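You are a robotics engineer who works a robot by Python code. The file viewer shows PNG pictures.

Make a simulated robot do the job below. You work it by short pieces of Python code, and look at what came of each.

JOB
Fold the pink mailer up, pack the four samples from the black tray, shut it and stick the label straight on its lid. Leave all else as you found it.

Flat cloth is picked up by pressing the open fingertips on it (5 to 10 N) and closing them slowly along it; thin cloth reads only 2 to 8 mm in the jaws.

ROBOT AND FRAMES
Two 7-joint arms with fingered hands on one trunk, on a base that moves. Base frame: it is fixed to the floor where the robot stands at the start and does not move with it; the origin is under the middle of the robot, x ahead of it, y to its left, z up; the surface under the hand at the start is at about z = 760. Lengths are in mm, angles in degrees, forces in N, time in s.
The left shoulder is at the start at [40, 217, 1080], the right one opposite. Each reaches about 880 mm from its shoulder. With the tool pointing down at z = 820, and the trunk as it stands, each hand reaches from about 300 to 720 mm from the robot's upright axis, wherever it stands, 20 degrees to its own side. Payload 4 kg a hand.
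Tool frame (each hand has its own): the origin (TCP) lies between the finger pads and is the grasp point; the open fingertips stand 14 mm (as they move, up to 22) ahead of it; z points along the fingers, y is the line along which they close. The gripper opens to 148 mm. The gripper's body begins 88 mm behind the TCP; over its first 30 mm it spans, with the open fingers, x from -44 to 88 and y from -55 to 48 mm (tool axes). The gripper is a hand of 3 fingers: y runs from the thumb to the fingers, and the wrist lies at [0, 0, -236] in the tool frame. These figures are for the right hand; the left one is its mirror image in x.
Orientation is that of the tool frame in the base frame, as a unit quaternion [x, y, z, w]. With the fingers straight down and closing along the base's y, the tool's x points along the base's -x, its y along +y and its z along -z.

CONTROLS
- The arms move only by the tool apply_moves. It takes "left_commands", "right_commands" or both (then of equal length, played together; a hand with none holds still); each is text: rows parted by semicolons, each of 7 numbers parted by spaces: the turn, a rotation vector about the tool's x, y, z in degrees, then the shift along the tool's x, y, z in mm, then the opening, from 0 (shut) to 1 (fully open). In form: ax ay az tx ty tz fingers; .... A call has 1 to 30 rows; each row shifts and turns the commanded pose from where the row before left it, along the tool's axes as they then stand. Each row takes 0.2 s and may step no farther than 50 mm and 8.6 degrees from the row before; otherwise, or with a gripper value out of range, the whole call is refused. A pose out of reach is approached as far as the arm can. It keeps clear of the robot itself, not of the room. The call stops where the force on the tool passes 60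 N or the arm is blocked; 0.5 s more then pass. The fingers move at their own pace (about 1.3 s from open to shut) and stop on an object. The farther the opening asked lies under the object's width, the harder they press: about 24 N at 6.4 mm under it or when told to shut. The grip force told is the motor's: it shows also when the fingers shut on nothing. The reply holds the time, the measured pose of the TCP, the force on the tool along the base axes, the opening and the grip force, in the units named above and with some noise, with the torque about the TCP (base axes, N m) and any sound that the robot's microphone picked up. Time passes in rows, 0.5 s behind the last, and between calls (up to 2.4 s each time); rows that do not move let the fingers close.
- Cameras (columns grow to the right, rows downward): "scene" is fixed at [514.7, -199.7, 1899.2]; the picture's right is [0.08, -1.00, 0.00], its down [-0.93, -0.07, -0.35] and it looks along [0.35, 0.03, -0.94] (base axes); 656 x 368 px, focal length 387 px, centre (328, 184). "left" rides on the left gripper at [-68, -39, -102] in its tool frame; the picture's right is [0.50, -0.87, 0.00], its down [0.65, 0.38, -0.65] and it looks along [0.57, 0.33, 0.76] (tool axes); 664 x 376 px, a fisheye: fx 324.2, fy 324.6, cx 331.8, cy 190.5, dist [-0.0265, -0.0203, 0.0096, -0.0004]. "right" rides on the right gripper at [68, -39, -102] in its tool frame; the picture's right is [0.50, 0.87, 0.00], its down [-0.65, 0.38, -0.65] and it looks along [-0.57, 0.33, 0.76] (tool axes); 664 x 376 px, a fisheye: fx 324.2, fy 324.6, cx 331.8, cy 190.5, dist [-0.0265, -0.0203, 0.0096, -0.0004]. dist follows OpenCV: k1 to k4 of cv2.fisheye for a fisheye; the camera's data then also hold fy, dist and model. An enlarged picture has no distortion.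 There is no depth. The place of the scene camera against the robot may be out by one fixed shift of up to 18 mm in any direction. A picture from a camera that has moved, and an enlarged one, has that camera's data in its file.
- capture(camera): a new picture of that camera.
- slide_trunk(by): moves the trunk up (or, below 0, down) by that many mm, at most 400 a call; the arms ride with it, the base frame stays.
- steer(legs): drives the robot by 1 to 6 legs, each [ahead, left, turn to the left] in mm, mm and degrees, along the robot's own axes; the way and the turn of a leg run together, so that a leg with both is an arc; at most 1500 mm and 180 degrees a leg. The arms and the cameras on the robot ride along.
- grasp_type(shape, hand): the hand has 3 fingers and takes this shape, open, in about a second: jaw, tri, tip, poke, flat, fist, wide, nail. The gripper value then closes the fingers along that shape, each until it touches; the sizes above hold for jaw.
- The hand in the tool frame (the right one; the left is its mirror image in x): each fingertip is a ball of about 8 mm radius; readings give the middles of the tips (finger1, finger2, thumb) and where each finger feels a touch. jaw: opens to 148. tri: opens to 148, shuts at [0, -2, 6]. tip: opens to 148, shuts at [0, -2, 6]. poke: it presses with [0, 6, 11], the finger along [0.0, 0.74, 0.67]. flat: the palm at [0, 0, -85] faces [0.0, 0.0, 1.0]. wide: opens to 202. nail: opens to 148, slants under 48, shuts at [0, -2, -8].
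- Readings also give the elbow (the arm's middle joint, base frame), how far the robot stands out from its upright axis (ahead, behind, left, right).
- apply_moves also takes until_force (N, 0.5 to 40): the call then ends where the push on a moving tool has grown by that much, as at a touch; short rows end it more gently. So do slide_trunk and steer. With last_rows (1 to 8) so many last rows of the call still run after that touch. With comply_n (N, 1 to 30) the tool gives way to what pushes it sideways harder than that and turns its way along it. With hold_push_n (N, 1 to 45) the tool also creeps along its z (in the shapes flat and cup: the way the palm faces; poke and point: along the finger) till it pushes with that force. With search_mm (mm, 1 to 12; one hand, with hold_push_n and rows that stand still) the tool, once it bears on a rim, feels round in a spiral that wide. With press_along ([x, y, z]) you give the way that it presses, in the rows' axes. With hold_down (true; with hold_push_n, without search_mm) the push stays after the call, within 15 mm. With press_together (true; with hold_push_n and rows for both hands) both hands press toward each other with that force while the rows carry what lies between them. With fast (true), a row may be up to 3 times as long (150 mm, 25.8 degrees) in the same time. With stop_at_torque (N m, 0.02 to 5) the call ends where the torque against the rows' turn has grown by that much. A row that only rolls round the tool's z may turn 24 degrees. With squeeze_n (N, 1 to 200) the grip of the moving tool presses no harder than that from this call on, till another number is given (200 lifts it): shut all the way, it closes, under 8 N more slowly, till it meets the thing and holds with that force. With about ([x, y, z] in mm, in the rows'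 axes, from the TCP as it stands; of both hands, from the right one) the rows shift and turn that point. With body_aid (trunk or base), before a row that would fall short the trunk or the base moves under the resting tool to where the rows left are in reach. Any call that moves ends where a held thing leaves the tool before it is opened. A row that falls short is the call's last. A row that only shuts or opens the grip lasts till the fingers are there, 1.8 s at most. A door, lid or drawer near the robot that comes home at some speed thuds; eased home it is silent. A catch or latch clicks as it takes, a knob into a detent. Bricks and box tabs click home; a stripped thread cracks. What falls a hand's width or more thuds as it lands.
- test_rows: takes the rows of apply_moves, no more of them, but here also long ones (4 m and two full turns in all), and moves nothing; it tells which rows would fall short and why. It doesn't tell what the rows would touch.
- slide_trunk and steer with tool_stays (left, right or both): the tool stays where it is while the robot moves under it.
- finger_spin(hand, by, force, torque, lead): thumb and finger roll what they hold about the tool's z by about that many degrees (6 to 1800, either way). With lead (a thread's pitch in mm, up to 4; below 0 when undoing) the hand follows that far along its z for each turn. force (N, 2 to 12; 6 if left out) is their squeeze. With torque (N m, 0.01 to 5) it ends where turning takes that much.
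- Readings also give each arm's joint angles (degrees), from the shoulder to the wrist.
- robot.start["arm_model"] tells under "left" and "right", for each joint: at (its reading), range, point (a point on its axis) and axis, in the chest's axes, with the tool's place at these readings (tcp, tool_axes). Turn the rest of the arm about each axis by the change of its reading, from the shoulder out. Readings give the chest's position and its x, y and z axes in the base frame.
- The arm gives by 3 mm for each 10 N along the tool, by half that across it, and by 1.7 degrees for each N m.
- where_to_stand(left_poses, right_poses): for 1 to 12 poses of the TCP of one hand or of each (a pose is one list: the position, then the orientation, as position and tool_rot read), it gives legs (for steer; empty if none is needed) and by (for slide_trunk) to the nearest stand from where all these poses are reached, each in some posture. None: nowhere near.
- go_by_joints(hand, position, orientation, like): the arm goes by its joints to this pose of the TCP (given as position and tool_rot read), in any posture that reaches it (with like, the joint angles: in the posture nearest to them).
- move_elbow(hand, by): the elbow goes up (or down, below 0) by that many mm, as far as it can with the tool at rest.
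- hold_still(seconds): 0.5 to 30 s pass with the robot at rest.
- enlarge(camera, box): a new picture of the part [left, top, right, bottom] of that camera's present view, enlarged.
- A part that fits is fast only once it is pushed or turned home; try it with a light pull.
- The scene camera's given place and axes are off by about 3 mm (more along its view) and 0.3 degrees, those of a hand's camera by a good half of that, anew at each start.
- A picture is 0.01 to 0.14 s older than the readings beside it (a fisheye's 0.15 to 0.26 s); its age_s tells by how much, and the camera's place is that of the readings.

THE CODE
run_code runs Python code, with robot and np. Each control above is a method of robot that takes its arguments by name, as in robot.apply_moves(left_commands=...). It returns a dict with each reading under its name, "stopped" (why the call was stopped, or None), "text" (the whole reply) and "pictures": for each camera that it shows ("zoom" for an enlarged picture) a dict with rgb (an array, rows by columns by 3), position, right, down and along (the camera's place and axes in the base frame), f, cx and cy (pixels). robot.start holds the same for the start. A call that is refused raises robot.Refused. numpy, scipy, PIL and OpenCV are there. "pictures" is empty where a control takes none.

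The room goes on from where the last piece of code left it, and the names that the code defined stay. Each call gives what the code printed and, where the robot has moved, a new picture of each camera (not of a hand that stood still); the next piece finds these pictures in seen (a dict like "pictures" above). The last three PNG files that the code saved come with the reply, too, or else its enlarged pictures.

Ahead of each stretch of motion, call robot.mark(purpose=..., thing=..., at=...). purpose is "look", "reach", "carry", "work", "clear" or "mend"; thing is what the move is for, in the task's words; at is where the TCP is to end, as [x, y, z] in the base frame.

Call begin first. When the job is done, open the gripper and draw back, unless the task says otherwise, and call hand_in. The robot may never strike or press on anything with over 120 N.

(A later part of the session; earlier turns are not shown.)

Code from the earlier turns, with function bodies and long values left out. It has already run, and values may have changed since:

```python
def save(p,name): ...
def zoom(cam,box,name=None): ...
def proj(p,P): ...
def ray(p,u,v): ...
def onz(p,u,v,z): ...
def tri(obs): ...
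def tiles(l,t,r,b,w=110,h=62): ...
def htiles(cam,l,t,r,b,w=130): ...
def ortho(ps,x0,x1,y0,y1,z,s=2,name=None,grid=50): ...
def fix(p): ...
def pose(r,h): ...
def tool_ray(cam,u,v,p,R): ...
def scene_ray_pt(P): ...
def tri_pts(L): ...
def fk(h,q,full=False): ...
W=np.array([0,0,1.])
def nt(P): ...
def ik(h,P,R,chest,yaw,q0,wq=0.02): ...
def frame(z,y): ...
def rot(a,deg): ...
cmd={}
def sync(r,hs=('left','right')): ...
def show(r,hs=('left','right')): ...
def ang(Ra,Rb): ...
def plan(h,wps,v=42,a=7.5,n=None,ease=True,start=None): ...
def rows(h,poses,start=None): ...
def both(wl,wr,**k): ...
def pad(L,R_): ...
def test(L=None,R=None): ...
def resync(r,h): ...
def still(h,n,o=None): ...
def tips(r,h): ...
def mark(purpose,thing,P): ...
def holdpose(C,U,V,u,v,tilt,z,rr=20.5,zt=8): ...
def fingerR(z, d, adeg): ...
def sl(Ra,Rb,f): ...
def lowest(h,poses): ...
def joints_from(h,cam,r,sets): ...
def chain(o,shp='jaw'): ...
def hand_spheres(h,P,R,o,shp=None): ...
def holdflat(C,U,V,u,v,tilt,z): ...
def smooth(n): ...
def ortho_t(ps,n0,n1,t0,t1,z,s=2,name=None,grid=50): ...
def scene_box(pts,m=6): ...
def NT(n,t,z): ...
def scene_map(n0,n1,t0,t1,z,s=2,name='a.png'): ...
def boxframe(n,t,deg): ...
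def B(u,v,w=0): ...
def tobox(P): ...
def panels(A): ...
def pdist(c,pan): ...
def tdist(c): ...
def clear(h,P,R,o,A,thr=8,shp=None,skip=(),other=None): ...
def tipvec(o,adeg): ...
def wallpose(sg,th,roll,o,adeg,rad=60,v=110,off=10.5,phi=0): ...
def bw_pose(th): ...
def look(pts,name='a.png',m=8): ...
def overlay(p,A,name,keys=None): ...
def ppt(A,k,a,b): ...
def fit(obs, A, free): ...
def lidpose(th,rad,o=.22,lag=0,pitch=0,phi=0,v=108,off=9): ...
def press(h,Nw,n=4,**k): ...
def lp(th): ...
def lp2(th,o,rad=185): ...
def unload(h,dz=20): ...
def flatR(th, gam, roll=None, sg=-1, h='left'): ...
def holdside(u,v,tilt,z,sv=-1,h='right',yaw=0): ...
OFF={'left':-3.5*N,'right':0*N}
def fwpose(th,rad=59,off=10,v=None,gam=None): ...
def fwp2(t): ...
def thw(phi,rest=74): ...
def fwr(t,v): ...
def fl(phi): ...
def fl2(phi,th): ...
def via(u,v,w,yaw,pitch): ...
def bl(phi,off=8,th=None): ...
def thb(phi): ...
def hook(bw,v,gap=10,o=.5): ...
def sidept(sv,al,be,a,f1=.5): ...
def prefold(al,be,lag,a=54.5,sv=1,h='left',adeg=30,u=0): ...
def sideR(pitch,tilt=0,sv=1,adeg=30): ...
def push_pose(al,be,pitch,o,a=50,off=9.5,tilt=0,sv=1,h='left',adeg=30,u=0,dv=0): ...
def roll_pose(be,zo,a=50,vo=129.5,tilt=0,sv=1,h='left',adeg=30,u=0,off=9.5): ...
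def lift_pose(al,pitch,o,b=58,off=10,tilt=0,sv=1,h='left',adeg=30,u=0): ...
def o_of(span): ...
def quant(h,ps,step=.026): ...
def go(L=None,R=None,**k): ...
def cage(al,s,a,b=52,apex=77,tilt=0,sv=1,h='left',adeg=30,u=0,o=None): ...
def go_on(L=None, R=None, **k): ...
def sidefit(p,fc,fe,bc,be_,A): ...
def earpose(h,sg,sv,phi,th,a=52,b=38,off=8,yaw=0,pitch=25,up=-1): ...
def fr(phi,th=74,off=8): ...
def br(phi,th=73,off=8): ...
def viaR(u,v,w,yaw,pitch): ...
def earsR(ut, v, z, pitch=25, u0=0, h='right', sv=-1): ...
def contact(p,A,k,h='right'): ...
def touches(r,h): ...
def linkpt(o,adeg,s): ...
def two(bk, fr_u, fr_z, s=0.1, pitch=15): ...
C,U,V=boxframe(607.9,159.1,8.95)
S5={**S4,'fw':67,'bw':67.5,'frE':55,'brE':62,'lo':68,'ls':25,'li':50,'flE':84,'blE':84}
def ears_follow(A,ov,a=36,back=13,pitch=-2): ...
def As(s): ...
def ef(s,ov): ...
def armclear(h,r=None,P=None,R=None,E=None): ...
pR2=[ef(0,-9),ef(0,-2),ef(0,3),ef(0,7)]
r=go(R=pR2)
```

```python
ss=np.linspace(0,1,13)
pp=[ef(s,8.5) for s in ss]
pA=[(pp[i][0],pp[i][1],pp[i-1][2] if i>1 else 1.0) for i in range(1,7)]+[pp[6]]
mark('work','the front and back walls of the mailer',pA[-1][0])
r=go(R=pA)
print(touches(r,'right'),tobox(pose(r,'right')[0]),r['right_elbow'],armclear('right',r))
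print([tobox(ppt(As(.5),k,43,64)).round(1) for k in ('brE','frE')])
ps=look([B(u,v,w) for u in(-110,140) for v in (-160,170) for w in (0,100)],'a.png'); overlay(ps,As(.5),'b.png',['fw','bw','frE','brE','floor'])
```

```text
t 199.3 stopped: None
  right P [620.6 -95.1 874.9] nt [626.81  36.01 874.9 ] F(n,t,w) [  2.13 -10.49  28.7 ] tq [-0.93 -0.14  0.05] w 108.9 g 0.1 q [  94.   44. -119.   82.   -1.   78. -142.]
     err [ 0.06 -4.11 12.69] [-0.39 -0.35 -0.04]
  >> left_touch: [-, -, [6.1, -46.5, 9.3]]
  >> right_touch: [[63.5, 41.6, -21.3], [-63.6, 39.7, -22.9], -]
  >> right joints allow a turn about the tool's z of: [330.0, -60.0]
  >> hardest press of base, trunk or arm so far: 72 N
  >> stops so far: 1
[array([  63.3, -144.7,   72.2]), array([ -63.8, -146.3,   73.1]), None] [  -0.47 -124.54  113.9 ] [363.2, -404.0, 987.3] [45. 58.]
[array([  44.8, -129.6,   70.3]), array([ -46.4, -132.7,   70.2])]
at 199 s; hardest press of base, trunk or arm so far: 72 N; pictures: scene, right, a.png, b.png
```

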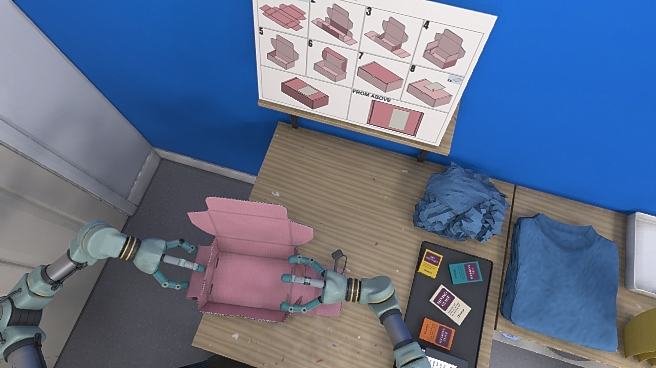

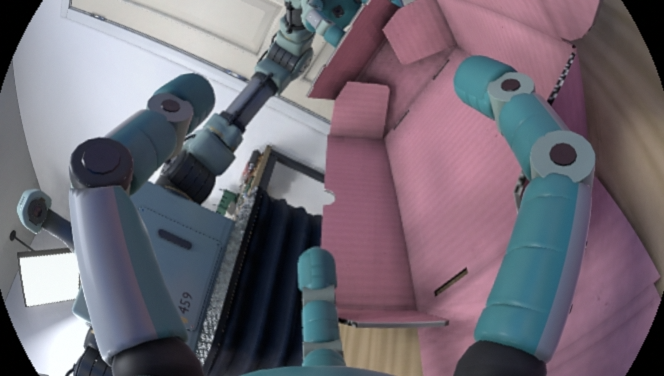

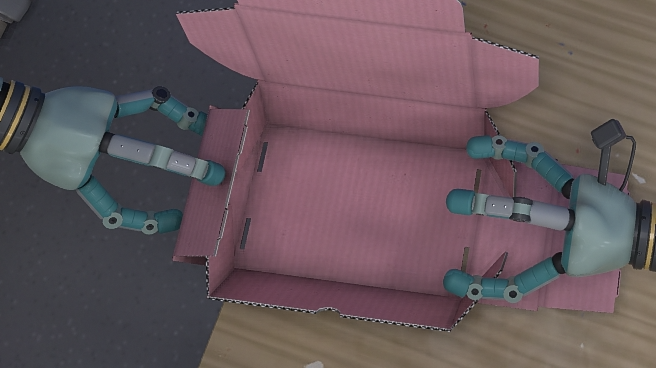

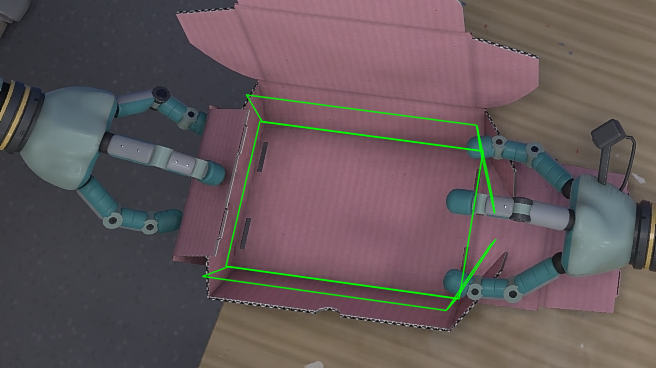

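```python
def earpinch(A,a=42,b=42,gam=38,back=0,side=0,o=0,k='brE'):
    org,e,d,_=panels(A)[k]; m=np.cross(e,d); m=m*np.sign(m@(-V)); g=np.radians(gam)
    z=-(e*np.cos(g)+d*np.sin(g)); R=frame(z,m)
    return org+a*e+b*d-R@np.array([0,-2-side,6+back]),R,o
S6={**S5,'bw':68,'brE':52,'frE':50}
for bk,o in ((55,.4),(30,.35),(0,.3),(0,0)):
    p=earpinch(S6,back=bk,side=6 if o else 0,o=o); print(bk,tobox(p[0]).round(),clear('right',*p,S6,thr=15))
for th in (75,83,91):
    A={**S6,'bw':th}; p=earpinch(A); print(th,tobox(p[0]).round(),clear('right',*p,A,thr=15))
print(ang(cmd['right'][1],earpinch(S6)[1]))
from scipy.optimize import least_squares
def corner(th,al,s_,a,vA=101,zA=50,zB=48,off=9.5,dA=0,dB=0,dC=0):
    # A outside the front wall, Bf outside the outer wall, Cf on the inner wall (slope s_ over level)
    t=np.radians(th); l=np.radians(al); s=np.radians(s_)
    Ap=np.array([-72-zA/np.tan(t)-(off+dA)/np.sin(t),vA,zA])
    vB=116.5+zB/np.tan(l)+(off+dB)/np.sin(l)
    be=180-s_-al; f=np.radians(al+.42*be)
    ap=np.array([116.5+70*np.cos(l)+7*np.cos(f),70*np.sin(l)+7*np.sin(f)])
    T=ap+a*np.array([-np.cos(s),np.sin(s)])+(off+dC)*np.array([np.sin(s),np.cos(s)])
    def res(x):
        Bp=np.array([x[0],vB,zB]);Cp=np.array([x[1],*T]); d=np.linalg.norm
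        return [d(Ap-Bp)-d(Bp-Cp),d(Ap-Cp)-d(Bp-Cp)]
    x=least_squares(res,[-40,-50],bounds=([-80,-80],[40,40])).x
    Bp=np.array([x[0],vB,zB]);Cp=np.array([x[1],*T]); 
    Aw,Bw,Cw=B(*Ap),B(*Bp),B(*Cp); cen=(Aw+Bw+Cw)/3; z=np.cross(Bw-Aw,Cw-Aw); z/=np.linalg.norm(z)
    R=fingerR(z,Cw-cen,30); rr=np.mean([np.linalg.norm(q-cen) for q in (Aw,Bw,Cw)])
    return (cen-6*z+OFF['left'],R,(rr-8)/74),np.round([Ap,Bp,Cp]),np.round(res(x),1)
for th,al,s_,a in [(67,68,37,50),(78,78,28,46),(90,88,15,42),(90,89,0,38),(90,90,-20,36),(90,90,-45,34),(90,90,-70,30),(90,90,-90,26)]:
    p,pts,e=corner(th,al,s_,a); be=180-s_-al
    A={**S6,'fw':th,'bw':91,'lo':al,'ls':.42*be,'li':.58*be,'flE':88,'blE':88}
    print(th,al,s_,'o',round(p[2],2),pts.tolist(),e,'z',tobox(C+p[1][:,2]).round(2),clear('left',p[0]-OFF['left'],p[1],p[2],A,thr=3))
```

```text
55 [  41. -175.   99.] []
30 [  49. -163.   78.] []
0 [  60. -149.   54.] ['brE:tip270 13', 'rF:f30.1 7']
0 [  56. -144.   56.] ['brE:tip270 -3', 'rF:f30.1 11']
75 [  49. -144.   53.] ['brE:tip270 -3', 'rF:f30.1 11']
83 [  42. -144.   50.] ['brE:tip270 -3', 'rF:f30.1 11']
91 [  36. -144.   45.] ['frE:f270.1 13', 'brE:tip150 -3', 'rF:f30.1 11']
78.28251999336184
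67 68 37 o 0.47 [[-104.0, 101.0, 50.0], [-45.0, 146.0, 48.0], [-60.0, 107.0, 109.0]] [0. 0.] z [ 0.57 -0.75  0.66] ['fw:tip150 1', 'lo:tip270 1', 'li:tip30 1']
78 78 28 o 0.47 [[-92.0, 101.0, 50.0], [-28.0, 136.0, 48.0], [-44.0, 93.0, 105.0]] [-0. -0.] z [ 0.41 -0.78  0.52] ['fw:tip150 1', 'lo:tip270 1', 'li:tip30 0']
90 88 15 o 0.45 [[-82.0, 101.0, 50.0], [-15.0, 128.0, 48.0], [-32.0, 77.0, 96.0]] [-0. -0.] z [ 0.27 -0.71  0.35] ['fw:tip150 0', 'lo:tip270 1', 'li:tip30 1']
90 89 0 o 0.39 [[-82.0, 101.0, 50.0], [-23.0, 127.0, 48.0], [-34.0, 75.0, 85.0]] [0. 0.] z [ 0.24 -0.6   0.24] ['fw:tip150 0', 'flE:tip270 3', 'lo:tip270 1', 'li:tip30 0']
90 90 -20 o 0.34 [[-82.0, 101.0, 50.0], [-30.0, 126.0, 48.0], [-36.0, 74.0, 71.0]] [-0.  0.] z [ 0.17 -0.42  0.11] ['fw:tip150 1', 'flE:tip270 2', 'lo:tip270 1', 'li:tip30 0']
90 90 -45 o 0.26 [[-82.0, 101.0, 50.0], [-42.0, 126.0, 48.0], [-40.0, 80.0, 57.0]] [-0. -0.] z [ 0.06 -0.18  0.02] ['fw:tip150 1', 'flE:tip270 2', 'lo:tip270 0', 'li:tip30 1']
90 90 -70 o 0.17 [[-82.0, 101.0, 50.0], [-55.0, 126.0, 48.0], [-47.0, 91.0, 48.0]] [-0. -0.] z [-0.07 -0.01  0.  ] ['fw:tip150 0', 'flE:tip270 3', 'lo:tip270 1', 'li:tip30 0']
90 90 -90 o 0.12 [[-82.0, 101.0, 50.0], [-66.0, 126.0, 48.0], [-52.0, 100.0, 46.0]] [ 0. -0.] z [-0.15  0.01  0.01] ['fw:tip150 0', 'lo:tip270 1', 'li:tip30 0']
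at 199 s; hardest press of base, trunk or arm so far: 72 N; pictures: none, as the robot has not moved
```

```python
G=32
sync(r,['left']); resync(r,'right')
Pm,Rm=pose(r,'right')
pre=earpinch(S6,gam=G,back=42,side=6,o=.36)
wr=[(Pm+22*W,cmd['right'][1],.74),(B(12,-160,150),sl(Rm,pre[1],.4),.55),pre]
pc,_,_=corner(67,68,37,50,dA=10,dB=8,dC=8)
preL=(pc[0]-14*pc[1][:,2],pc[1],pc[2])
wl=[(B(-45,152,76),sl(cmd['left'][1],pc[1],.6),.62),preL]
pL,pR=both(wl,wr,v=25,a=7)
for a,b in zip(pL,pR): print(tobox(a[0]).round(),round(a[2],2),clear('left',a[0]-OFF['left'],a[1],a[2],S6,thr=8),'|',tobox(b[0]).round(),round(b[2],2),clear('right',*b,S6,thr=12))
test(L=pL,R=pR); print(tobox(cmd['right'][0]),tobox(Pm))
```

```text
[  3. 147.  71.] 0.58 ['lo:tip270 6', 'li:tip30 4'] | [  -1. -123.  125.] 0.72 ['frE:f150.2 11', 'brE:f30.2 12']
[ -3. 149.  72.] 0.59 ['li:tip30 7'] | [  -0. -127.  138.] 0.74 []
[ -8. 151.  73.] 0.6 [] | [   1. -134.  143.] 0.71 []
[-15. 152.  73.] 0.61 [] | [   4. -143.  147.] 0.66 []
[-21. 152.  74.] 0.62 ['lo:tip150 6'] | [   8. -152.  149.] 0.61 []
[-28. 153.  75.] 0.62 ['lo:tip150 2'] | [  11. -159.  150.] 0.56 []
[-35. 152.  75.] 0.62 ['lo:tip150 -0'] | [  14. -162.  149.] 0.53 []
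[-43. 152.  76.] 0.62 ['lo:tip150 3'] | [  17. -164.  146.] 0.5 []
[-51. 151.  76.] 0.62 [] | [  21. -166.  140.] 0.47 []
[-60. 150.  77.] 0.61 [] | [  25. -168.  131.] 0.44 []
[-69. 147.  77.] 0.59 ['fw:tip150 7', 'flE:tip150 7'] | [  30. -170.  120.] 0.41 []
[-79. 143.  77.] 0.57 [] | [  34. -170.  107.] 0.39 []
[-90. 139.  78.] 0.54 [] | [  39. -171.   92.] 0.37 []
[-94. 138.  78.] 0.53 [] | [  41. -171.   85.] 0.36 []
test 14 left hand would fall short: row 11, 12, 13, 14 (row 11: joint 4 at its end (1 is at the shoulder); short by 9.0 mm and 3.0 degrees; the last pose is in reach with the trunk moved by 150.0 mm; with body_aid the robot looks for a place from which the rows are in reach)
left fingertips at the last pose, as now bent (base frame): [[504.0, 147.0, 813.0], [555.0, 156.0, 883.0], [573.0, 201.0, 811.0]]
right fingertips at the last pose, as now bent (base frame): [[713.0, -148.0, 857.0], [642.0, -177.0, 794.0], [630.0, -90.0, 846.0]]
[  -0.54 -121.45  109.64] [  -0.47 -124.54  113.9 ]
at 200 s; hardest press of base, trunk or arm so far: 72 N; pictures: scene, right
```

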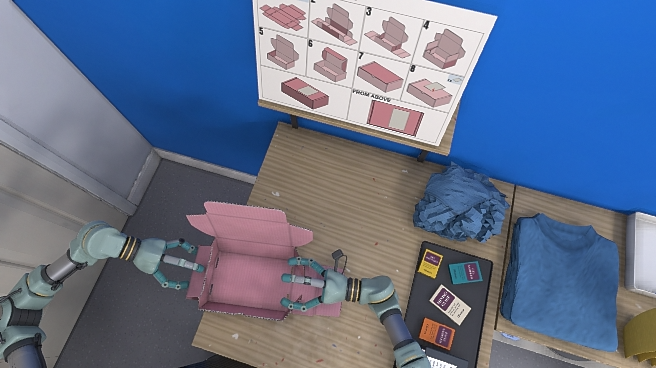

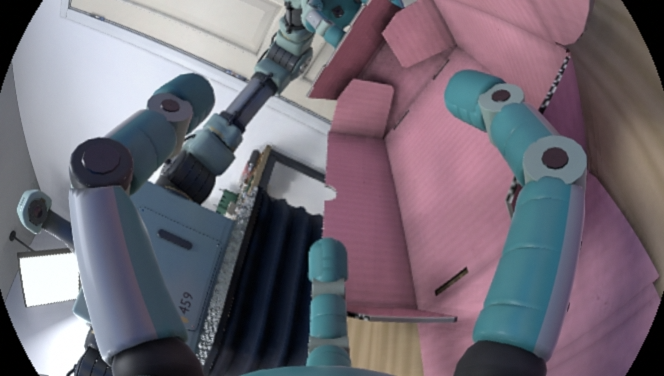

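```python
mark('reach','the front left corner of the mailer',preL[0])
r=robot.slide_trunk(by=150,tool_stays='both'); show(r); print(r['right_elbow'],r['left_elbow'],armclear('right',r),touches(r,'right'))
sync(r,['left']); resync(r,'right'); Pm,Rm=pose(r,'right')
wr=[(Pm+22*W,cmd['right'][1],.72),(B(12,-160,150),sl(Rm,pre[1],.4),.55),pre]
wl=[(B(-45,162,76),sl(cmd['left'][1],pc[1],.6),.62),preL]
pL,pR=both(wl,wr,v=25,a=7)
for a,b in zip(pL,pR): print(tobox(a[0]).round(),round(a[2],2),clear('left',a[0]-OFF['left'],a[1],a[2],S6,thr=8),'|',tobox(b[0]).round(),round(b[2],2),clear('right',*b,S6,thr=12))
test(L=pL,R=pR)
```

```text
t 202.9 stopped: None
  left P [638.4 174.2 829.3] nt [588.23 303.12 829.3 ] F(n,t,w) [ 0.25  0.26 -0.2 ] tq [-0.02 -0.02 -0.01] w 84.5 g 0.0 q [ 47.  55. -58.  96. -82.  69.  31.]
     err [-2.3  0.3 -2.1] [0. 0. 0.]
  right P [624.6 -96.2 874.2] nt [630.95  35.76 874.2 ] F(n,t,w) [  3.96 -11.43  32.1 ] tq [-1.11 -0.35 -0.03] w 103.4 g 0.1 q [  75.   35. -118.   63.   -7.   89. -157.]
     err [ 3.91 -4.18  3.56] [-0.41 -0.31 -0.49]
  >> right_touch: [[59.8, 41.3, -20.0], [-59.6, 40.9, -22.1], -]
  >> hardest press of base, trunk or arm so far: 72 N
  >> stops so far: 1
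[388.0, -363.1, 1040.4] [460.6, 545.8, 991.6] [71. 59.] [array([  63.8, -145.1,   72.3]), array([ -55.6, -146.1,   71. ]), None]
[  1. 149.  69.] 0.58 ['li:tip30 3'] | [   3. -123.  124.] 0.71 ['frE:f150.2 11', 'brE:f30.2 11']
[ -4. 153.  70.] 0.59 [] | [   4. -127.  138.] 0.72 []
[-10. 157.  72.] 0.6 [] | [   5. -135.  143.] 0.69 []
[-16. 159.  73.] 0.61 [] | [   7. -144.  147.] 0.65 []
[-22. 161.  74.] 0.62 [] | [   9. -152.  149.] 0.6 []
[-29. 162.  75.] 0.62 [] | [  11. -159.  150.] 0.56 []
[-36. 162.  75.] 0.62 [] | [  14. -162.  149.] 0.53 []
[-43. 162.  76.] 0.62 [] | [  16. -164.  146.] 0.5 []
[-51. 161.  76.] 0.62 [] | [  20. -166.  140.] 0.47 []
[-60. 158.  77.] 0.61 [] | [  24. -168.  131.] 0.44 []
[-69. 154.  77.] 0.59 [] | [  29. -170.  120.] 0.42 []
[-79. 148.  77.] 0.57 [] | [  34. -171.  107.] 0.39 []
[-90. 141.  78.] 0.54 [] | [  39. -171.   92.] 0.37 []
[-94. 138.  78.] 0.53 [] | [  41. -171.   85.] 0.36 []
test 14 every row is in reach
left fingertips at the last pose, as now bent (base frame): [[507.0, 147.0, 814.0], [557.0, 156.0, 885.0], [575.0, 201.0, 813.0]]
right fingertips at the last pose, as now bent (base frame): [[712.0, -145.0, 857.0], [637.0, -175.0, 793.0], [627.0, -89.0, 846.0]]
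at 203 s; hardest press of base, trunk or arm so far: 72 N; pictures: scene, right
```

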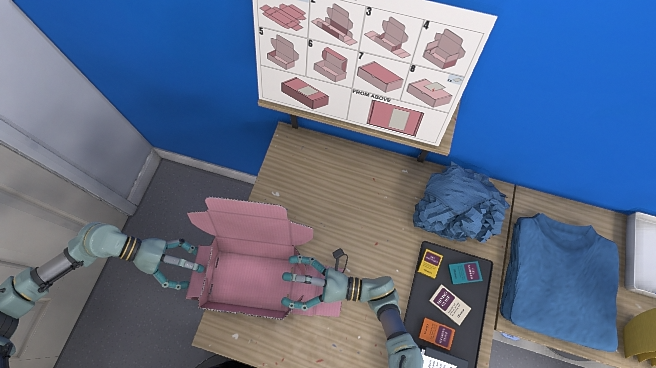

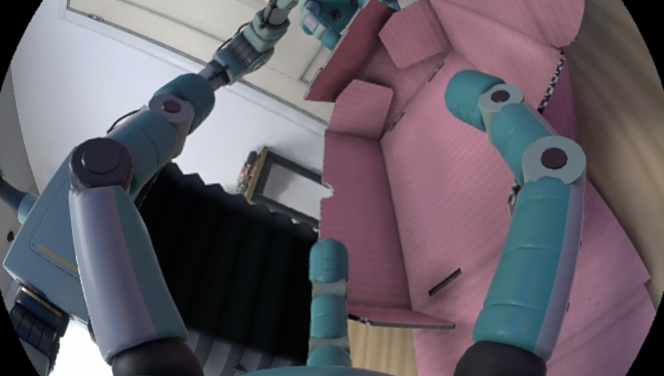

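```python
scene_map(470,750,-20,330,762,3,'b.png'); print(r['right_fingertips'],r['right_touch'])
```

```text
[[52.3, 28.9, 5.7], [-51.0, 29.1, 6.7], [-0.2, -58.5, 6.6]] [[59.8, 41.3, -20.0], [-59.6, 40.9, -22.1], None]
at 203 s; hardest press of base, trunk or arm so far: 72 N; pictures: b.png
```

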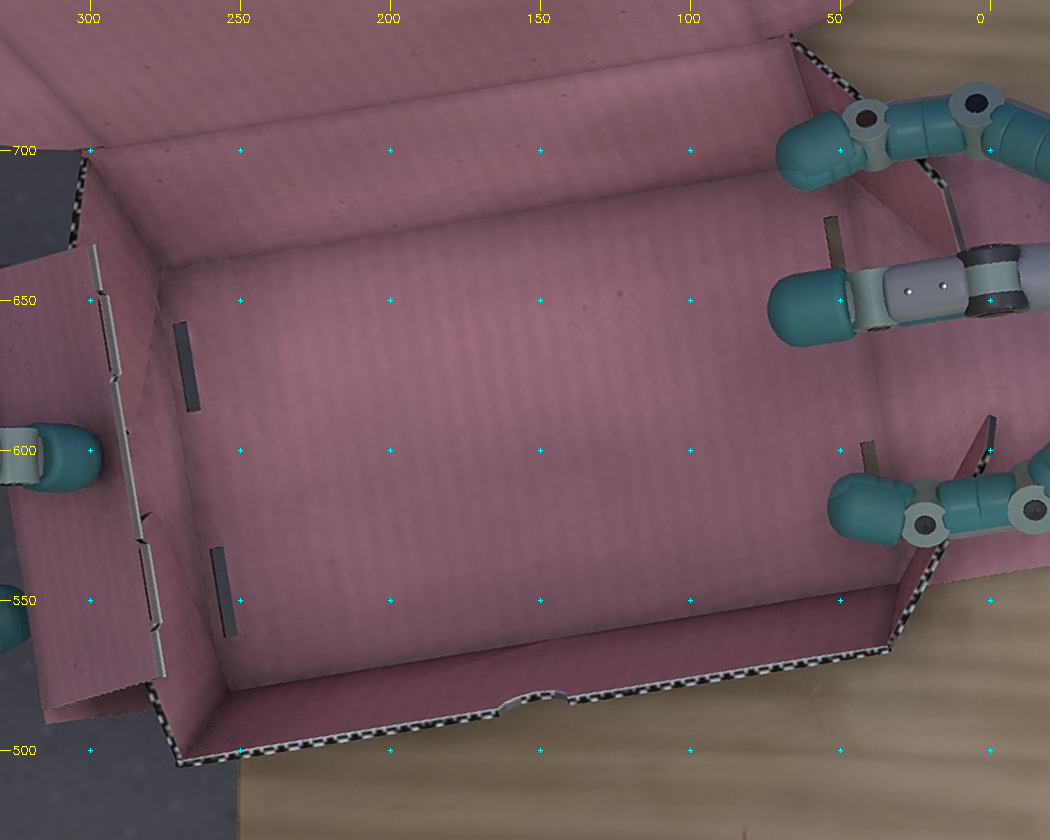

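```python
C,U,V=boxframe(607.5,153.2,9.1)
S6={**S6,'fw':71,'bw':64,'brE':54,'frE':53}
pre=earpinch(S6,gam=G,back=42,side=6,o=.36)
pc,_,_=corner(69,66,37,50,dA=10,dB=8,dC=8); preL=(pc[0]-14*pc[1][:,2],pc[1],pc[2])
wr=[(Pm+22*W,cmd['right'][1],.70),(B(14,-158,150),sl(Rm,pre[1],.4),.55),pre]
wl=[(B(-45,165,76),sl(cmd['left'][1],pc[1],.6),.62),preL]
pL,pR=both(wl,wr,v=25,a=7)
for a,b in zip(pL,pR):
    x,y=clear('left',a[0]-OFF['left'],a[1],a[2],S6,thr=6),clear('right',*b,S6,thr=8)
    if x or y: print(x,y)
mark('reach','the back right ear and the front left corner of the mailer',pre[0])
r=go(L=pL,R=pR); print(armclear('right',r))
scene_map(470,750,-20,330,762,3,'b.png')
```

```text
t 206.1 stopped: None
  left P [540.2 168.5 839. ] nt [493.36 277.13 839.  ] F(n,t,w) [ 0.34 -0.13 -0.4 ] tq [ 0.01  0.   -0.01] w 78.7 g 0.2 q [ -18.   40.  -14.  142. -164.   42.  117.]
     err [1.53 1.91 0.74] [0.08 0.15 0.07]
  right P [ 658.8 -145.2  838.2] nt [674.59  -5.05 838.2 ] F(n,t,w) [-0.16  0.27 -1.  ] tq [ 0.03  0.03 -0.01] w 53.3 g 0.2 q [ 108.   36. -143.  100.  -41.   12. -116.]
     err [ -4.34   1.93 -10.68] [0.98 0.58 0.85]
  >> left joints allow a turn about the tool's z of: [290.0, -110.0]
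  >> right joints allow a turn about the tool's z of: [300.0, -80.0]
  >> hardest press of base, trunk or arm so far: 72 N
  >> stops so far: 1
[193. 211.]
at 206 s; hardest press of base, trunk or arm so far: 72 N; pictures: scene, right, left, b.png
```

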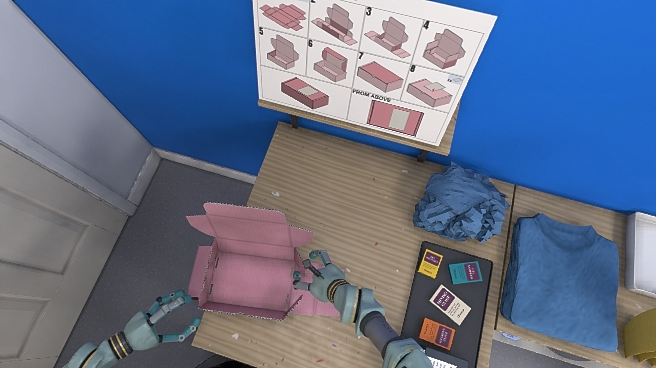

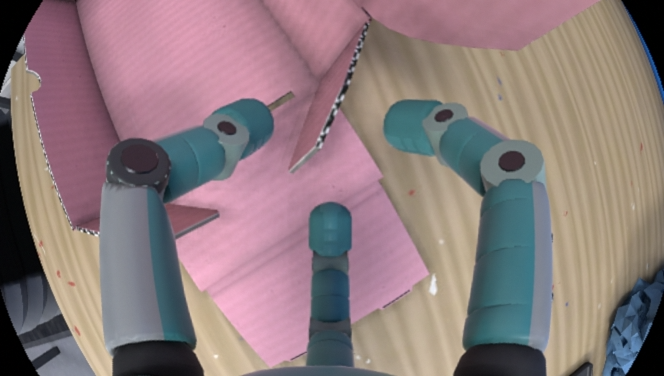

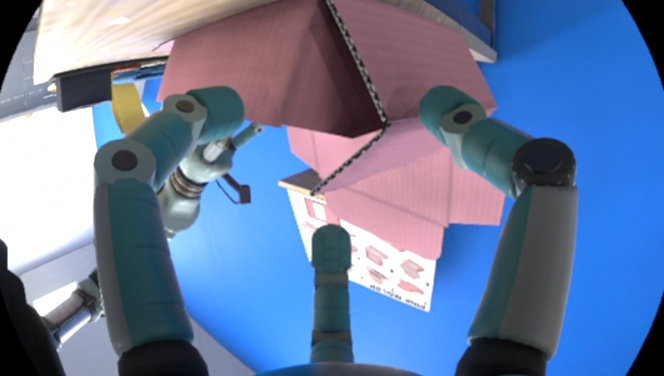

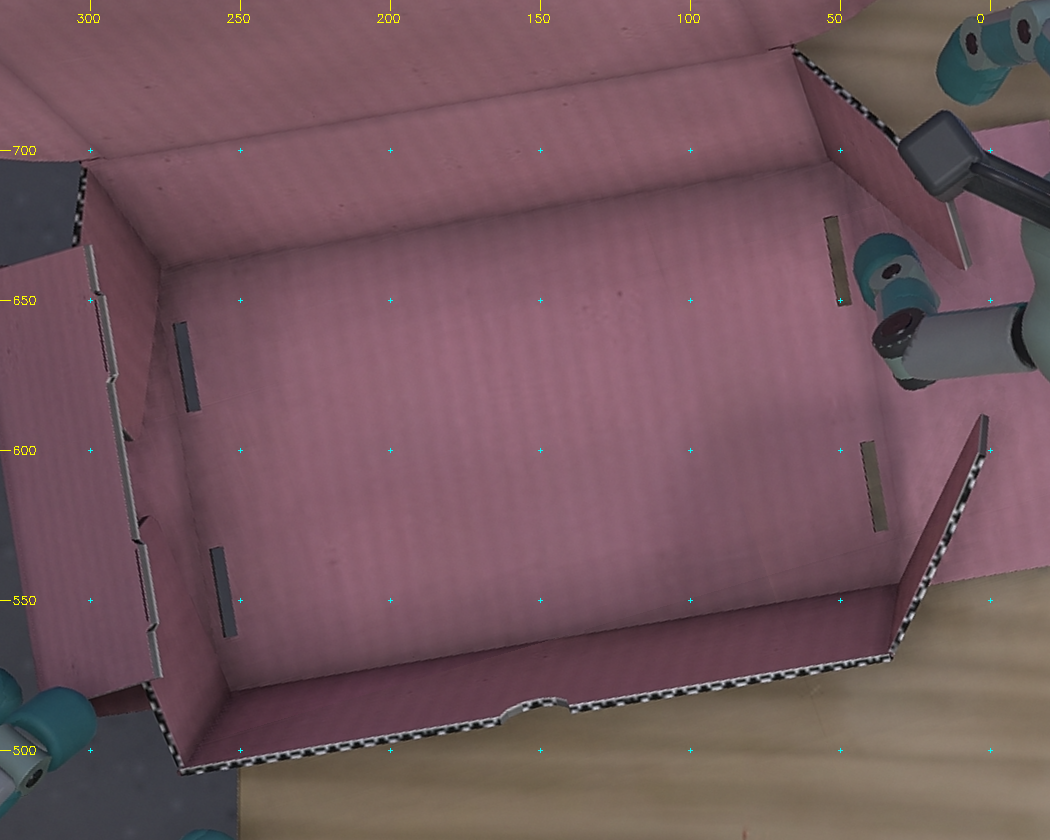

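```python
S6={**S6,'fw':72,'bw':66.5,'brE':51,'frE':54}
sync(r)
CP=[(72,66,38,50),(80,78,28,46),(90,88,15,42),(90,89,0,38),(90,90,-20,36),(90,90,-45,34),(90,90,-70,30),(90,90,-90,26)]
pL=plan('left',[corner(*c)[0] for c in CP],v=20,a=5)
test(L=pL); print(r['left_elbow'])
g1=earpinch(S6,gam=G,back=15,side=6,o=.33); g2=earpinch(S6,gam=G,back=0,side=4,o=.26); g3=earpinch(S6,gam=G,o=0)
pR=plan('right',[g1,g2],v=16)+[g3,g3,g3]
mark('reach','the back right ear of the mailer',g3[0])
r=go(R=pR); print(touches(r,'right'),tobox(pose(r,'right')[0]))
ps=look([B(u,v,w) for u in(-110,140) for v in (-200,170) for w in (0,100)],'a.png')
```

```text
test 23 every row is in reach
left fingertips at the last pose, as now bent (base frame): [[520.0, 114.0, 815.0], [601.0, 108.0, 803.0], [566.0, 183.0, 810.0]]
[212.7, 545.5, 860.2]
t 208.0 stopped: None
  right P [ 675.8 -124.   817. ] nt [686.81  19.22 817.  ] F(n,t,w) [-0.53  0.09  0.5 ] tq [-0.05  0.02 -0.02] w 14.5 g 0.1 q [ 103.   33. -140.   97.  -41.    8. -117.]
     err [-0.49 -0.13  0.48] [-0.09  0.13 -0.12]
  >> left_mean force: [-0.11, -0.17, -0.32]
  >> right_mean force: [-0.18, 0.29, -0.13]
  >> right joints allow a turn about the tool's z of: [340.0, -80.0]
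  >> hardest press of base, trunk or arm so far: 72 N
  >> stops so far: 1
[] [  57.12 -144.84   56.  ]
at 208 s; hardest press of base, trunk or arm so far: 72 N; pictures: scene, right, a.png
```

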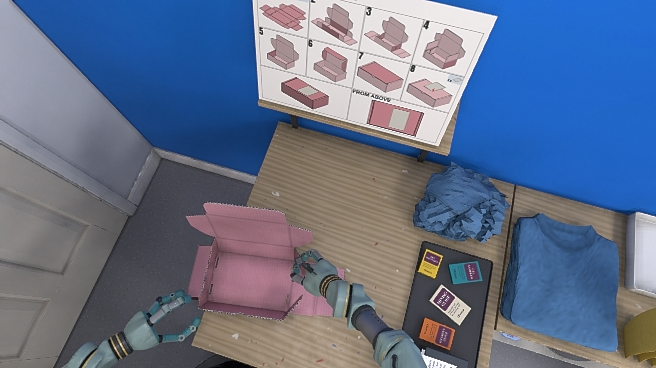

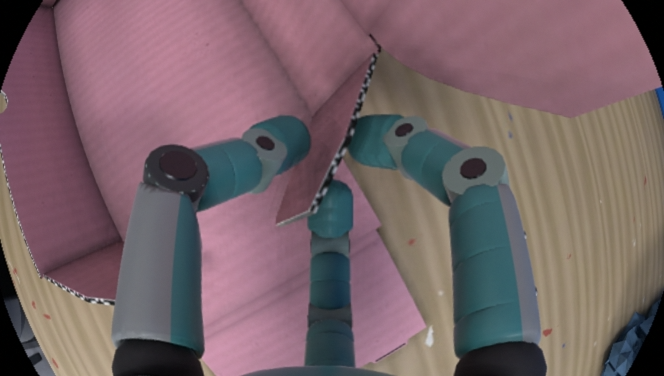

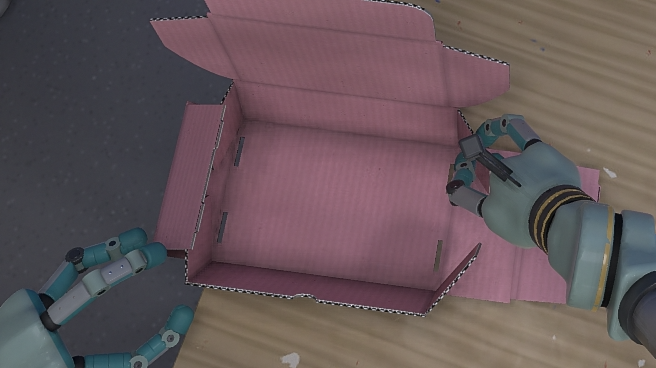

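```python
r=robot.hold_still(seconds=0.5); show(r,['right']); print(touches(r,'right'))
```

```text
t 208.8 stopped: None
  right P [ 675.8 -124.1  817. ] nt [686.83  19.12 817.  ] F(n,t,w) [ 0.44 -0.62 -0.3 ] tq [ 0.03 -0.03  0.01] w 2.4 g 24.5 q [ 103.   33. -140.   97.  -41.    8. -117.]
     err [-0.49 -0.23  0.48] [-0.05  0.15 -0.23]
  >> left_mean force: [-0.05, 0.08, -0.19]
  >> right_mean force: [0.02, -0.43, 0.46]
  >> right_touch: [-, -, [0.2, -4.7, 6.2]]
  >> hardest press of base, trunk or arm so far: 72 N
  >> stops so far: 1
[None, None, array([  57. , -137.9,   52.7])]
at 209 s; hardest press of base, trunk or arm so far: 72 N; pictures: scene, right
```

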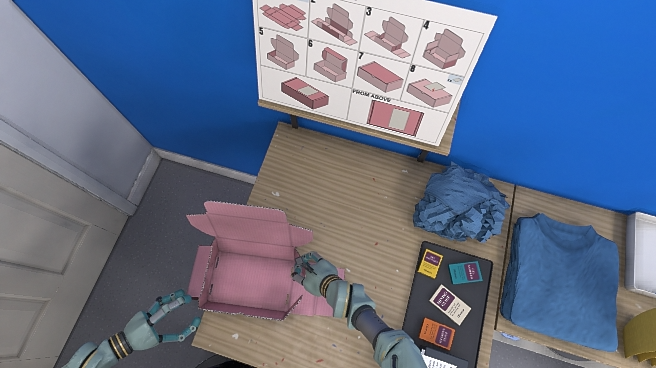

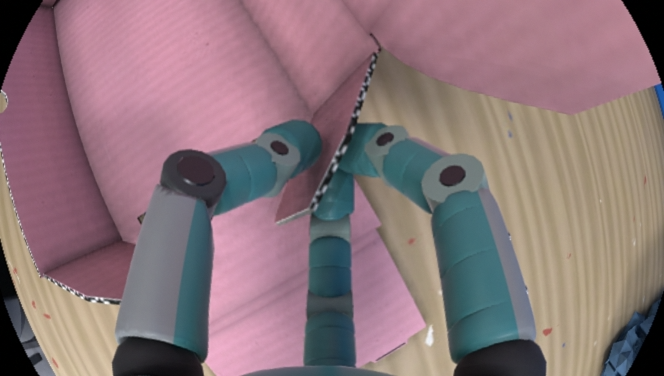

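```python
pR=[]
for th,dz in zip(np.linspace(66.5,91,8)[1:],(2,3,3.5,4,4,4,4)):
    p=earpinch({**S6,'bw':th},gam=G); pR.append((p[0]-dz*W,p[1],0))
mark('work','the back wall of the mailer',pR[-1][0])
r=go(R=pR); print(touches(r,'right'),tobox(pose(r,'right')[0]))
ps=look([B(u,v,w) for u in(-110,140) for v in (-200,170) for w in (0,100)],'a.png'); overlay(ps,{**S6,'bw':91},'b.png')
```

```text
t 210.8 stopped: None
  right P [ 655.6 -122.4  805.4] nt [666.72  16.58 805.4 ] F(n,t,w) [-0.41 -1.93  7.5 ] tq [ 0.11 -0.04  0.01] w 2.5 g 24.1 q [  95.   38. -144.  109.  -35.  -33. -126.]
     err [1.01 0.37 3.84] [-0.05 -0.36 -0.31]
  >> right_touch: [-, -, [-0.5, -5.1, 5.5]]
  >> right joints allow a turn about the tool's z of: [360.0, -50.0]
  >> hardest press of base, trunk or arm so far: 72 N
  >> stops so far: 1
[None, None, array([  37.2, -137.5,   41.1])] [  36.87 -144.27   44.4 ]
at 211 s; hardest press of base, trunk or arm so far: 72 N; pictures: scene, right, a.png, b.png
```

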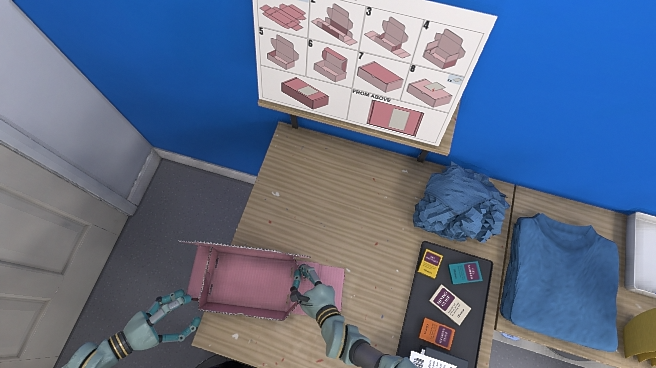

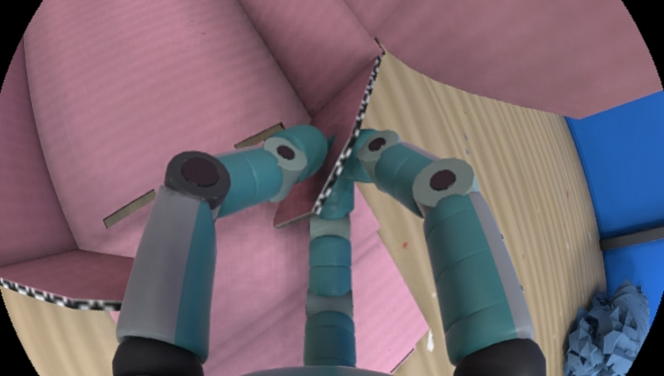

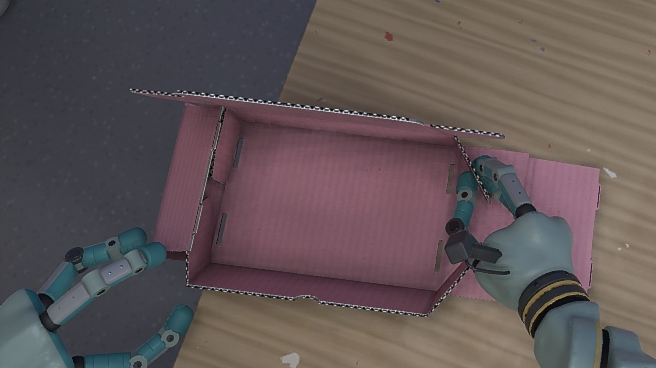

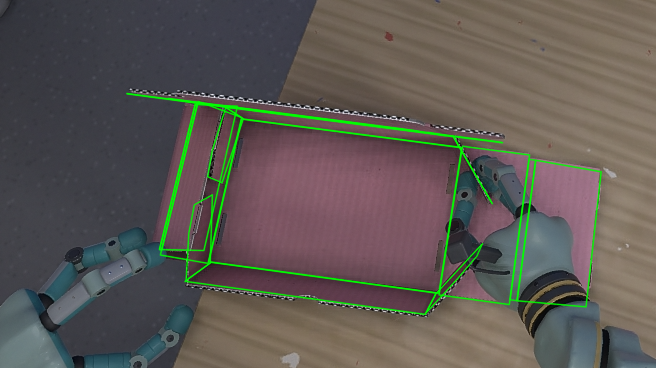

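```python
mark('work','the back wall of the mailer',cmd['right'][0])
r=press('right',16,n=4); print(touches(r,'right'),tobox(pose(r,'right')[0]))
S7={**S6,'bw':91,'lid':6,'lo':64,'ls':28,'li':52,'flE':84,'blE':84,'fw':70}
pl=robot.capture(camera='left')['pictures']['left']; overlay(pl,S7,'c.png',['lo','ls','li','fw','flE'])
ps=look([B(u,v,w) for u in(-130,100) for v in (20,190) for w in (0,100)],'a.png'); overlay(ps,S7,'b.png',['lo','ls','li','fw','flE','floor','bw'])
```

```text
t 211.9 stopped: None
  right P [ 655.4 -123.   803.4] nt [666.65  15.95 803.4 ] F(n,t,w) [-4.25 -4.07 16.2 ] tq [0.11 0.01 0.01] w 2.7 g 24.4 q [  95.   38. -143.  109.  -36.  -33. -126.]
     err [ 0.81 -0.23  1.84] [ 0.07 -0.75 -0.29]
  >> left_mean force: [0.37, -0.02, 0.06]
  >> right_mean force: [-2.48, -2.34, 12.11]
  >> right_still pressing with: 16
  >> right_touch: [-, -, [0.6, -4.7, 4.8]]
  >> right joints allow a turn about the tool's z of: [360.0, -50.0]
  >> hardest press of base, trunk or arm so far: 72 N
  >> stops so far: 1
[None, None, array([  37.2, -138.5,   40.4])] [  36.7  -144.87   42.4 ]
at 212 s; hardest press of base, trunk or arm so far: 72 N; pictures: scene, c.png, a.png, b.png
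```

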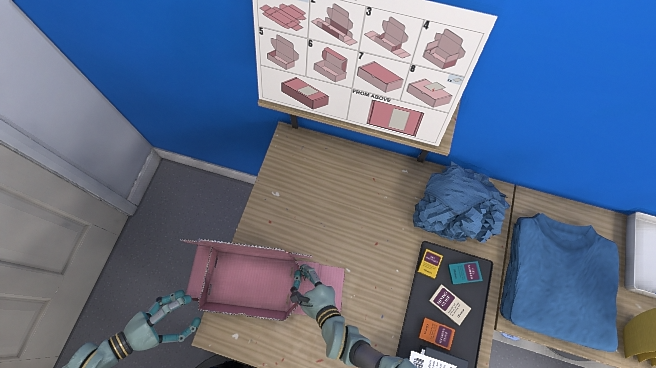

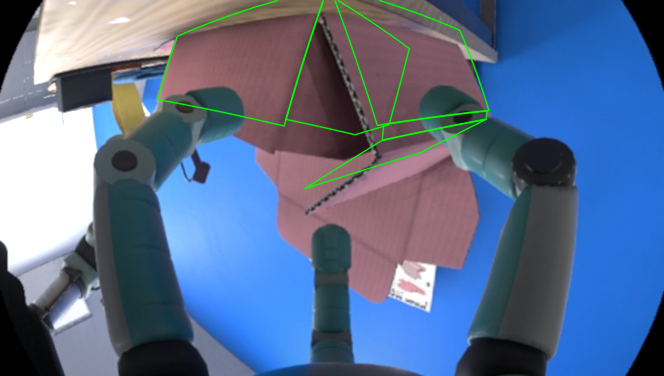

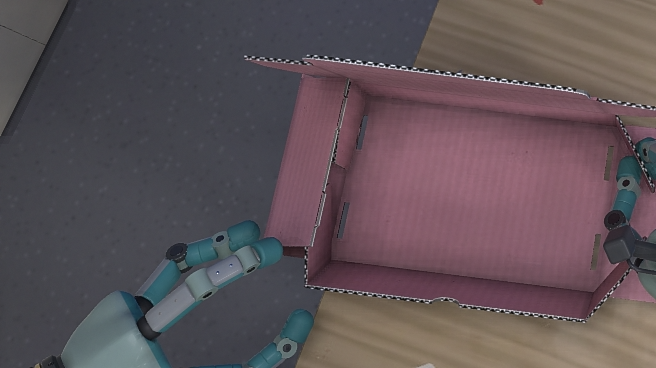

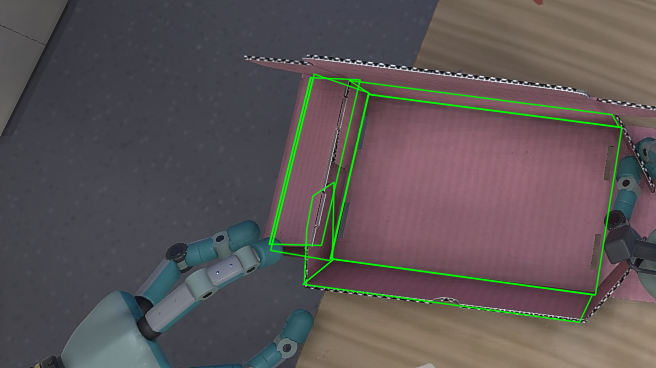

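```python
pz=zoom('left',[250,0,510,230],'a.png')
def tiltP(P,tau): o=B(0,-116.5); return o+rot(U,tau)@(P-o)
print(tobox(tiltP(B(0,116.5),3)))
obs=[(pl,(275,153),'fw',(70,113.5)),(pl,(322,17),'fw',(0,113.5)),(pl,(378,153),'lo',(70,-73.5)),(pl,(308,212),'li',(68,-66)),(pl,(157,108),'fw',(70,-113.5)),
     (ps,(305,288),'fw',(70,113.5)),(ps,(585,321),'fw',(70,-113.5)),(ps,(312,246),'li',(68,-66)),(ps,(348,82),'li',(68,66)),(ps,(264,250),'lo',(70,-73.5))]
def f(x):
    A={**S7,'fw':x[1],'lo':x[2],'ls':x[3]*.37,'li':x[3]*.63}
    return np.concatenate([proj(p,tiltP(ppt(A,k,*ab),x[0])+x[4]*U+x[5]*V)-uv for p,uv,k,ab in obs])
s=least_squares(f,[3,70,64,80,0,0],loss='soft_l1',f_scale=2); print(s.x.round(1),s.fun.round(1).reshape(-1,2).tolist())
```

```text
[  0.   116.18  12.19]
[ 3.5 70.9 56.1 82.5 -1.4 -1.9] [[0.5, 0.4], [-1.2, -2.5], [-0.3, 0.4], [-0.8, -0.3], [-1.3, -8.7], [-0.5, -3.6], [1.0, 2.3], [-1.9, -1.3], [1.7, -5.0], [-2.1, 0.2]]
at 212 s; hardest press of base, trunk or arm so far: 72 N; pictures: a.png
```

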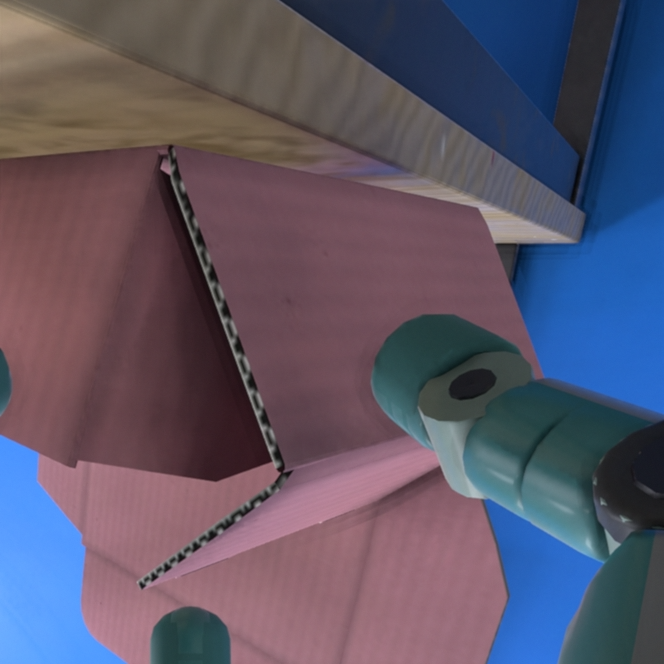

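```python
def cpose(th,al,s_,a,tau,**k):
    (P,R,o),pts,e=corner(th,al,s_,a,**{'zA':55,**k}); return tiltP(P,tau)-1.0*U-1.0*V,rot(U,tau)@R,o
sync(r,['left'])
K1=[(71,56,41.5,52),(82,64,33,48),(90,75,22,44),(90.5,87,8,40)]
for k in K1: print(corner(*k,zA=55)[1].tolist(),round(corner(*k,zA=55)[0][2],2))
wl=[cpose(*K1[0],3.5,dA=3,dB=3,dC=4)]+[cpose(*k,3.5) for k in K1[1:]]
pL=plan('left',wl,v=9,a=3.5)
for p in pL: print(tobox(p[0]).round(),round(p[2],2),end='; ')
test(L=pL)
```

```text
[[-101.0, 101.0, 55.0], [-65.0, 160.0, 48.0], [-59.0, 123.0, 107.0]] 0.44
[[-89.0, 101.0, 55.0], [-43.0, 150.0, 48.0], [-43.0, 111.0, 104.0]] 0.43
[[-82.0, 101.0, 55.0], [-26.0, 139.0, 48.0], [-30.0, 95.0, 99.0]] 0.42
[[-81.0, 101.0, 55.0], [-21.0, 129.0, 48.0], [-30.0, 78.0, 91.0]] 0.41
[-91. 137.  81.] 0.52; [-91. 135.  84.] 0.51; [-90. 133.  86.] 0.49; [-89. 131.  87.] 0.48; [-88. 129.  88.] 0.46; [-86. 127.  88.] 0.45; [-82. 125.  88.] 0.44; [-77. 123.  87.] 0.44; [-71. 121.  87.] 0.43; [-66. 119.  86.] 0.43; [-63. 118.  86.] 0.42; [-59. 116.  86.] 0.42; [-56. 114.  86.] 0.42; [-54. 112.  85.] 0.42; [-52. 110.  85.] 0.42; [-51. 108.  84.] 0.42; [-51. 106.  84.] 0.42; [-50. 104.  83.] 0.42; [-50. 102.  83.] 0.41; [-49. 101.  82.] 0.41; test 20 left hand would fall short: row 3, 4, 5 (row 3: joint 4, 5 at its end (1 is at the shoulder); short by 3.0 mm and 3.0 degrees; another posture of the arm reaches the last pose; with body_aid the robot looks for a place from which the rows are in reach)
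left fingertips at the last pose, as now bent (base frame): [[536.0, 125.0, 825.0], [597.0, 91.0, 868.0], [612.0, 156.0, 818.0]]
at 212 s; hardest press of base, trunk or arm so far: 72 N; pictures: scene
```

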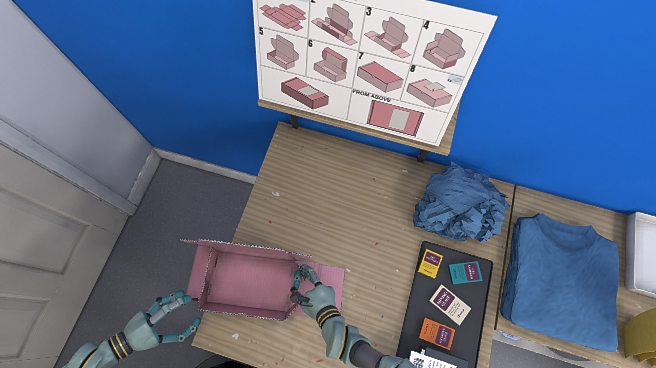

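```python
wl=[cpose(71,57,41.5,54,3.5,dA=3,dB=1,dC=13),cpose(82,64,33,50,3.5,dC=6),cpose(90,75,22,45,3.5,dC=2),cpose(90.5,87,8,40,3.5)]
pL=plan('left',wl,v=9,a=3.5)
Rt=rot(U,-3.5)
for p in pL:
    q=(tiltP(p[0]-OFF['left'],-3.5),Rt@p[1],p[2]); print(tobox(p[0]).round(),round(p[2],2),[tobox(q[0]+q[1]@tipvec(q[2],a)).round().tolist() for a in (150,270,30)])
test(L=pL)
```

```text
[-90. 136.  83.] 0.53 [[-117.0, 110.0, 46.0], [-60.0, 168.0, 40.0], [-72.0, 130.0, 111.0]]
[-88. 133.  87.] 0.52 [[-112.0, 105.0, 51.0], [-58.0, 164.0, 45.0], [-71.0, 129.0, 116.0]]
[-85. 129.  90.] 0.51 [[-107.0, 101.0, 55.0], [-55.0, 160.0, 48.0], [-69.0, 128.0, 118.0]]
[-81. 127.  90.] 0.5 [[-103.0, 100.0, 55.0], [-52.0, 157.0, 48.0], [-65.0, 125.0, 117.0]]
[-77. 125.  89.] 0.49 [[-100.0, 100.0, 55.0], [-48.0, 155.0, 48.0], [-59.0, 121.0, 116.0]]
[-72. 123.  89.] 0.48 [[-96.0, 100.0, 55.0], [-44.0, 153.0, 48.0], [-53.0, 118.0, 114.0]]
[-67. 122.  88.] 0.47 [[-93.0, 100.0, 55.0], [-40.0, 151.0, 48.0], [-48.0, 115.0, 112.0]]
[-64. 120.  88.] 0.46 [[-90.0, 100.0, 55.0], [-37.0, 149.0, 48.0], [-43.0, 111.0, 110.0]]
[-60. 118.  87.] 0.45 [[-88.0, 100.0, 55.0], [-33.0, 147.0, 48.0], [-40.0, 107.0, 108.0]]
[-57. 116.  87.] 0.45 [[-86.0, 100.0, 55.0], [-30.0, 144.0, 48.0], [-36.0, 103.0, 106.0]]
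[-54. 114.  86.] 0.45 [[-84.0, 100.0, 55.0], [-27.0, 142.0, 48.0], [-33.0, 100.0, 105.0]]
[-52. 112.  86.] 0.44 [[-83.0, 100.0, 55.0], [-25.0, 140.0, 48.0], [-31.0, 96.0, 103.0]]
[-51. 110.  85.] 0.44 [[-82.0, 100.0, 55.0], [-24.0, 137.0, 48.0], [-31.0, 92.0, 101.0]]
[-51. 108.  85.] 0.43 [[-82.0, 100.0, 55.0], [-23.0, 135.0, 48.0], [-30.0, 89.0, 99.0]]
[-50. 106.  84.] 0.43 [[-82.0, 100.0, 55.0], [-23.0, 133.0, 48.0], [-30.0, 85.0, 97.0]]
[-50. 104.  84.] 0.42 [[-82.0, 100.0, 55.0], [-22.0, 131.0, 48.0], [-30.0, 82.0, 94.0]]
[-50. 102.  83.] 0.41 [[-82.0, 100.0, 55.0], [-22.0, 129.0, 48.0], [-30.0, 79.0, 92.0]]
[-49. 101.  82.] 0.41 [[-82.0, 100.0, 55.0], [-22.0, 128.0, 48.0], [-31.0, 77.0, 91.0]]
test 18 every row is in reach
left fingertips at the last pose, as now bent (base frame): [[536.0, 125.0, 826.0], [597.0, 91.0, 868.0], [612.0, 156.0, 819.0]]
at 212 s; hardest press of base, trunk or arm so far: 72 N; pictures: scene
```

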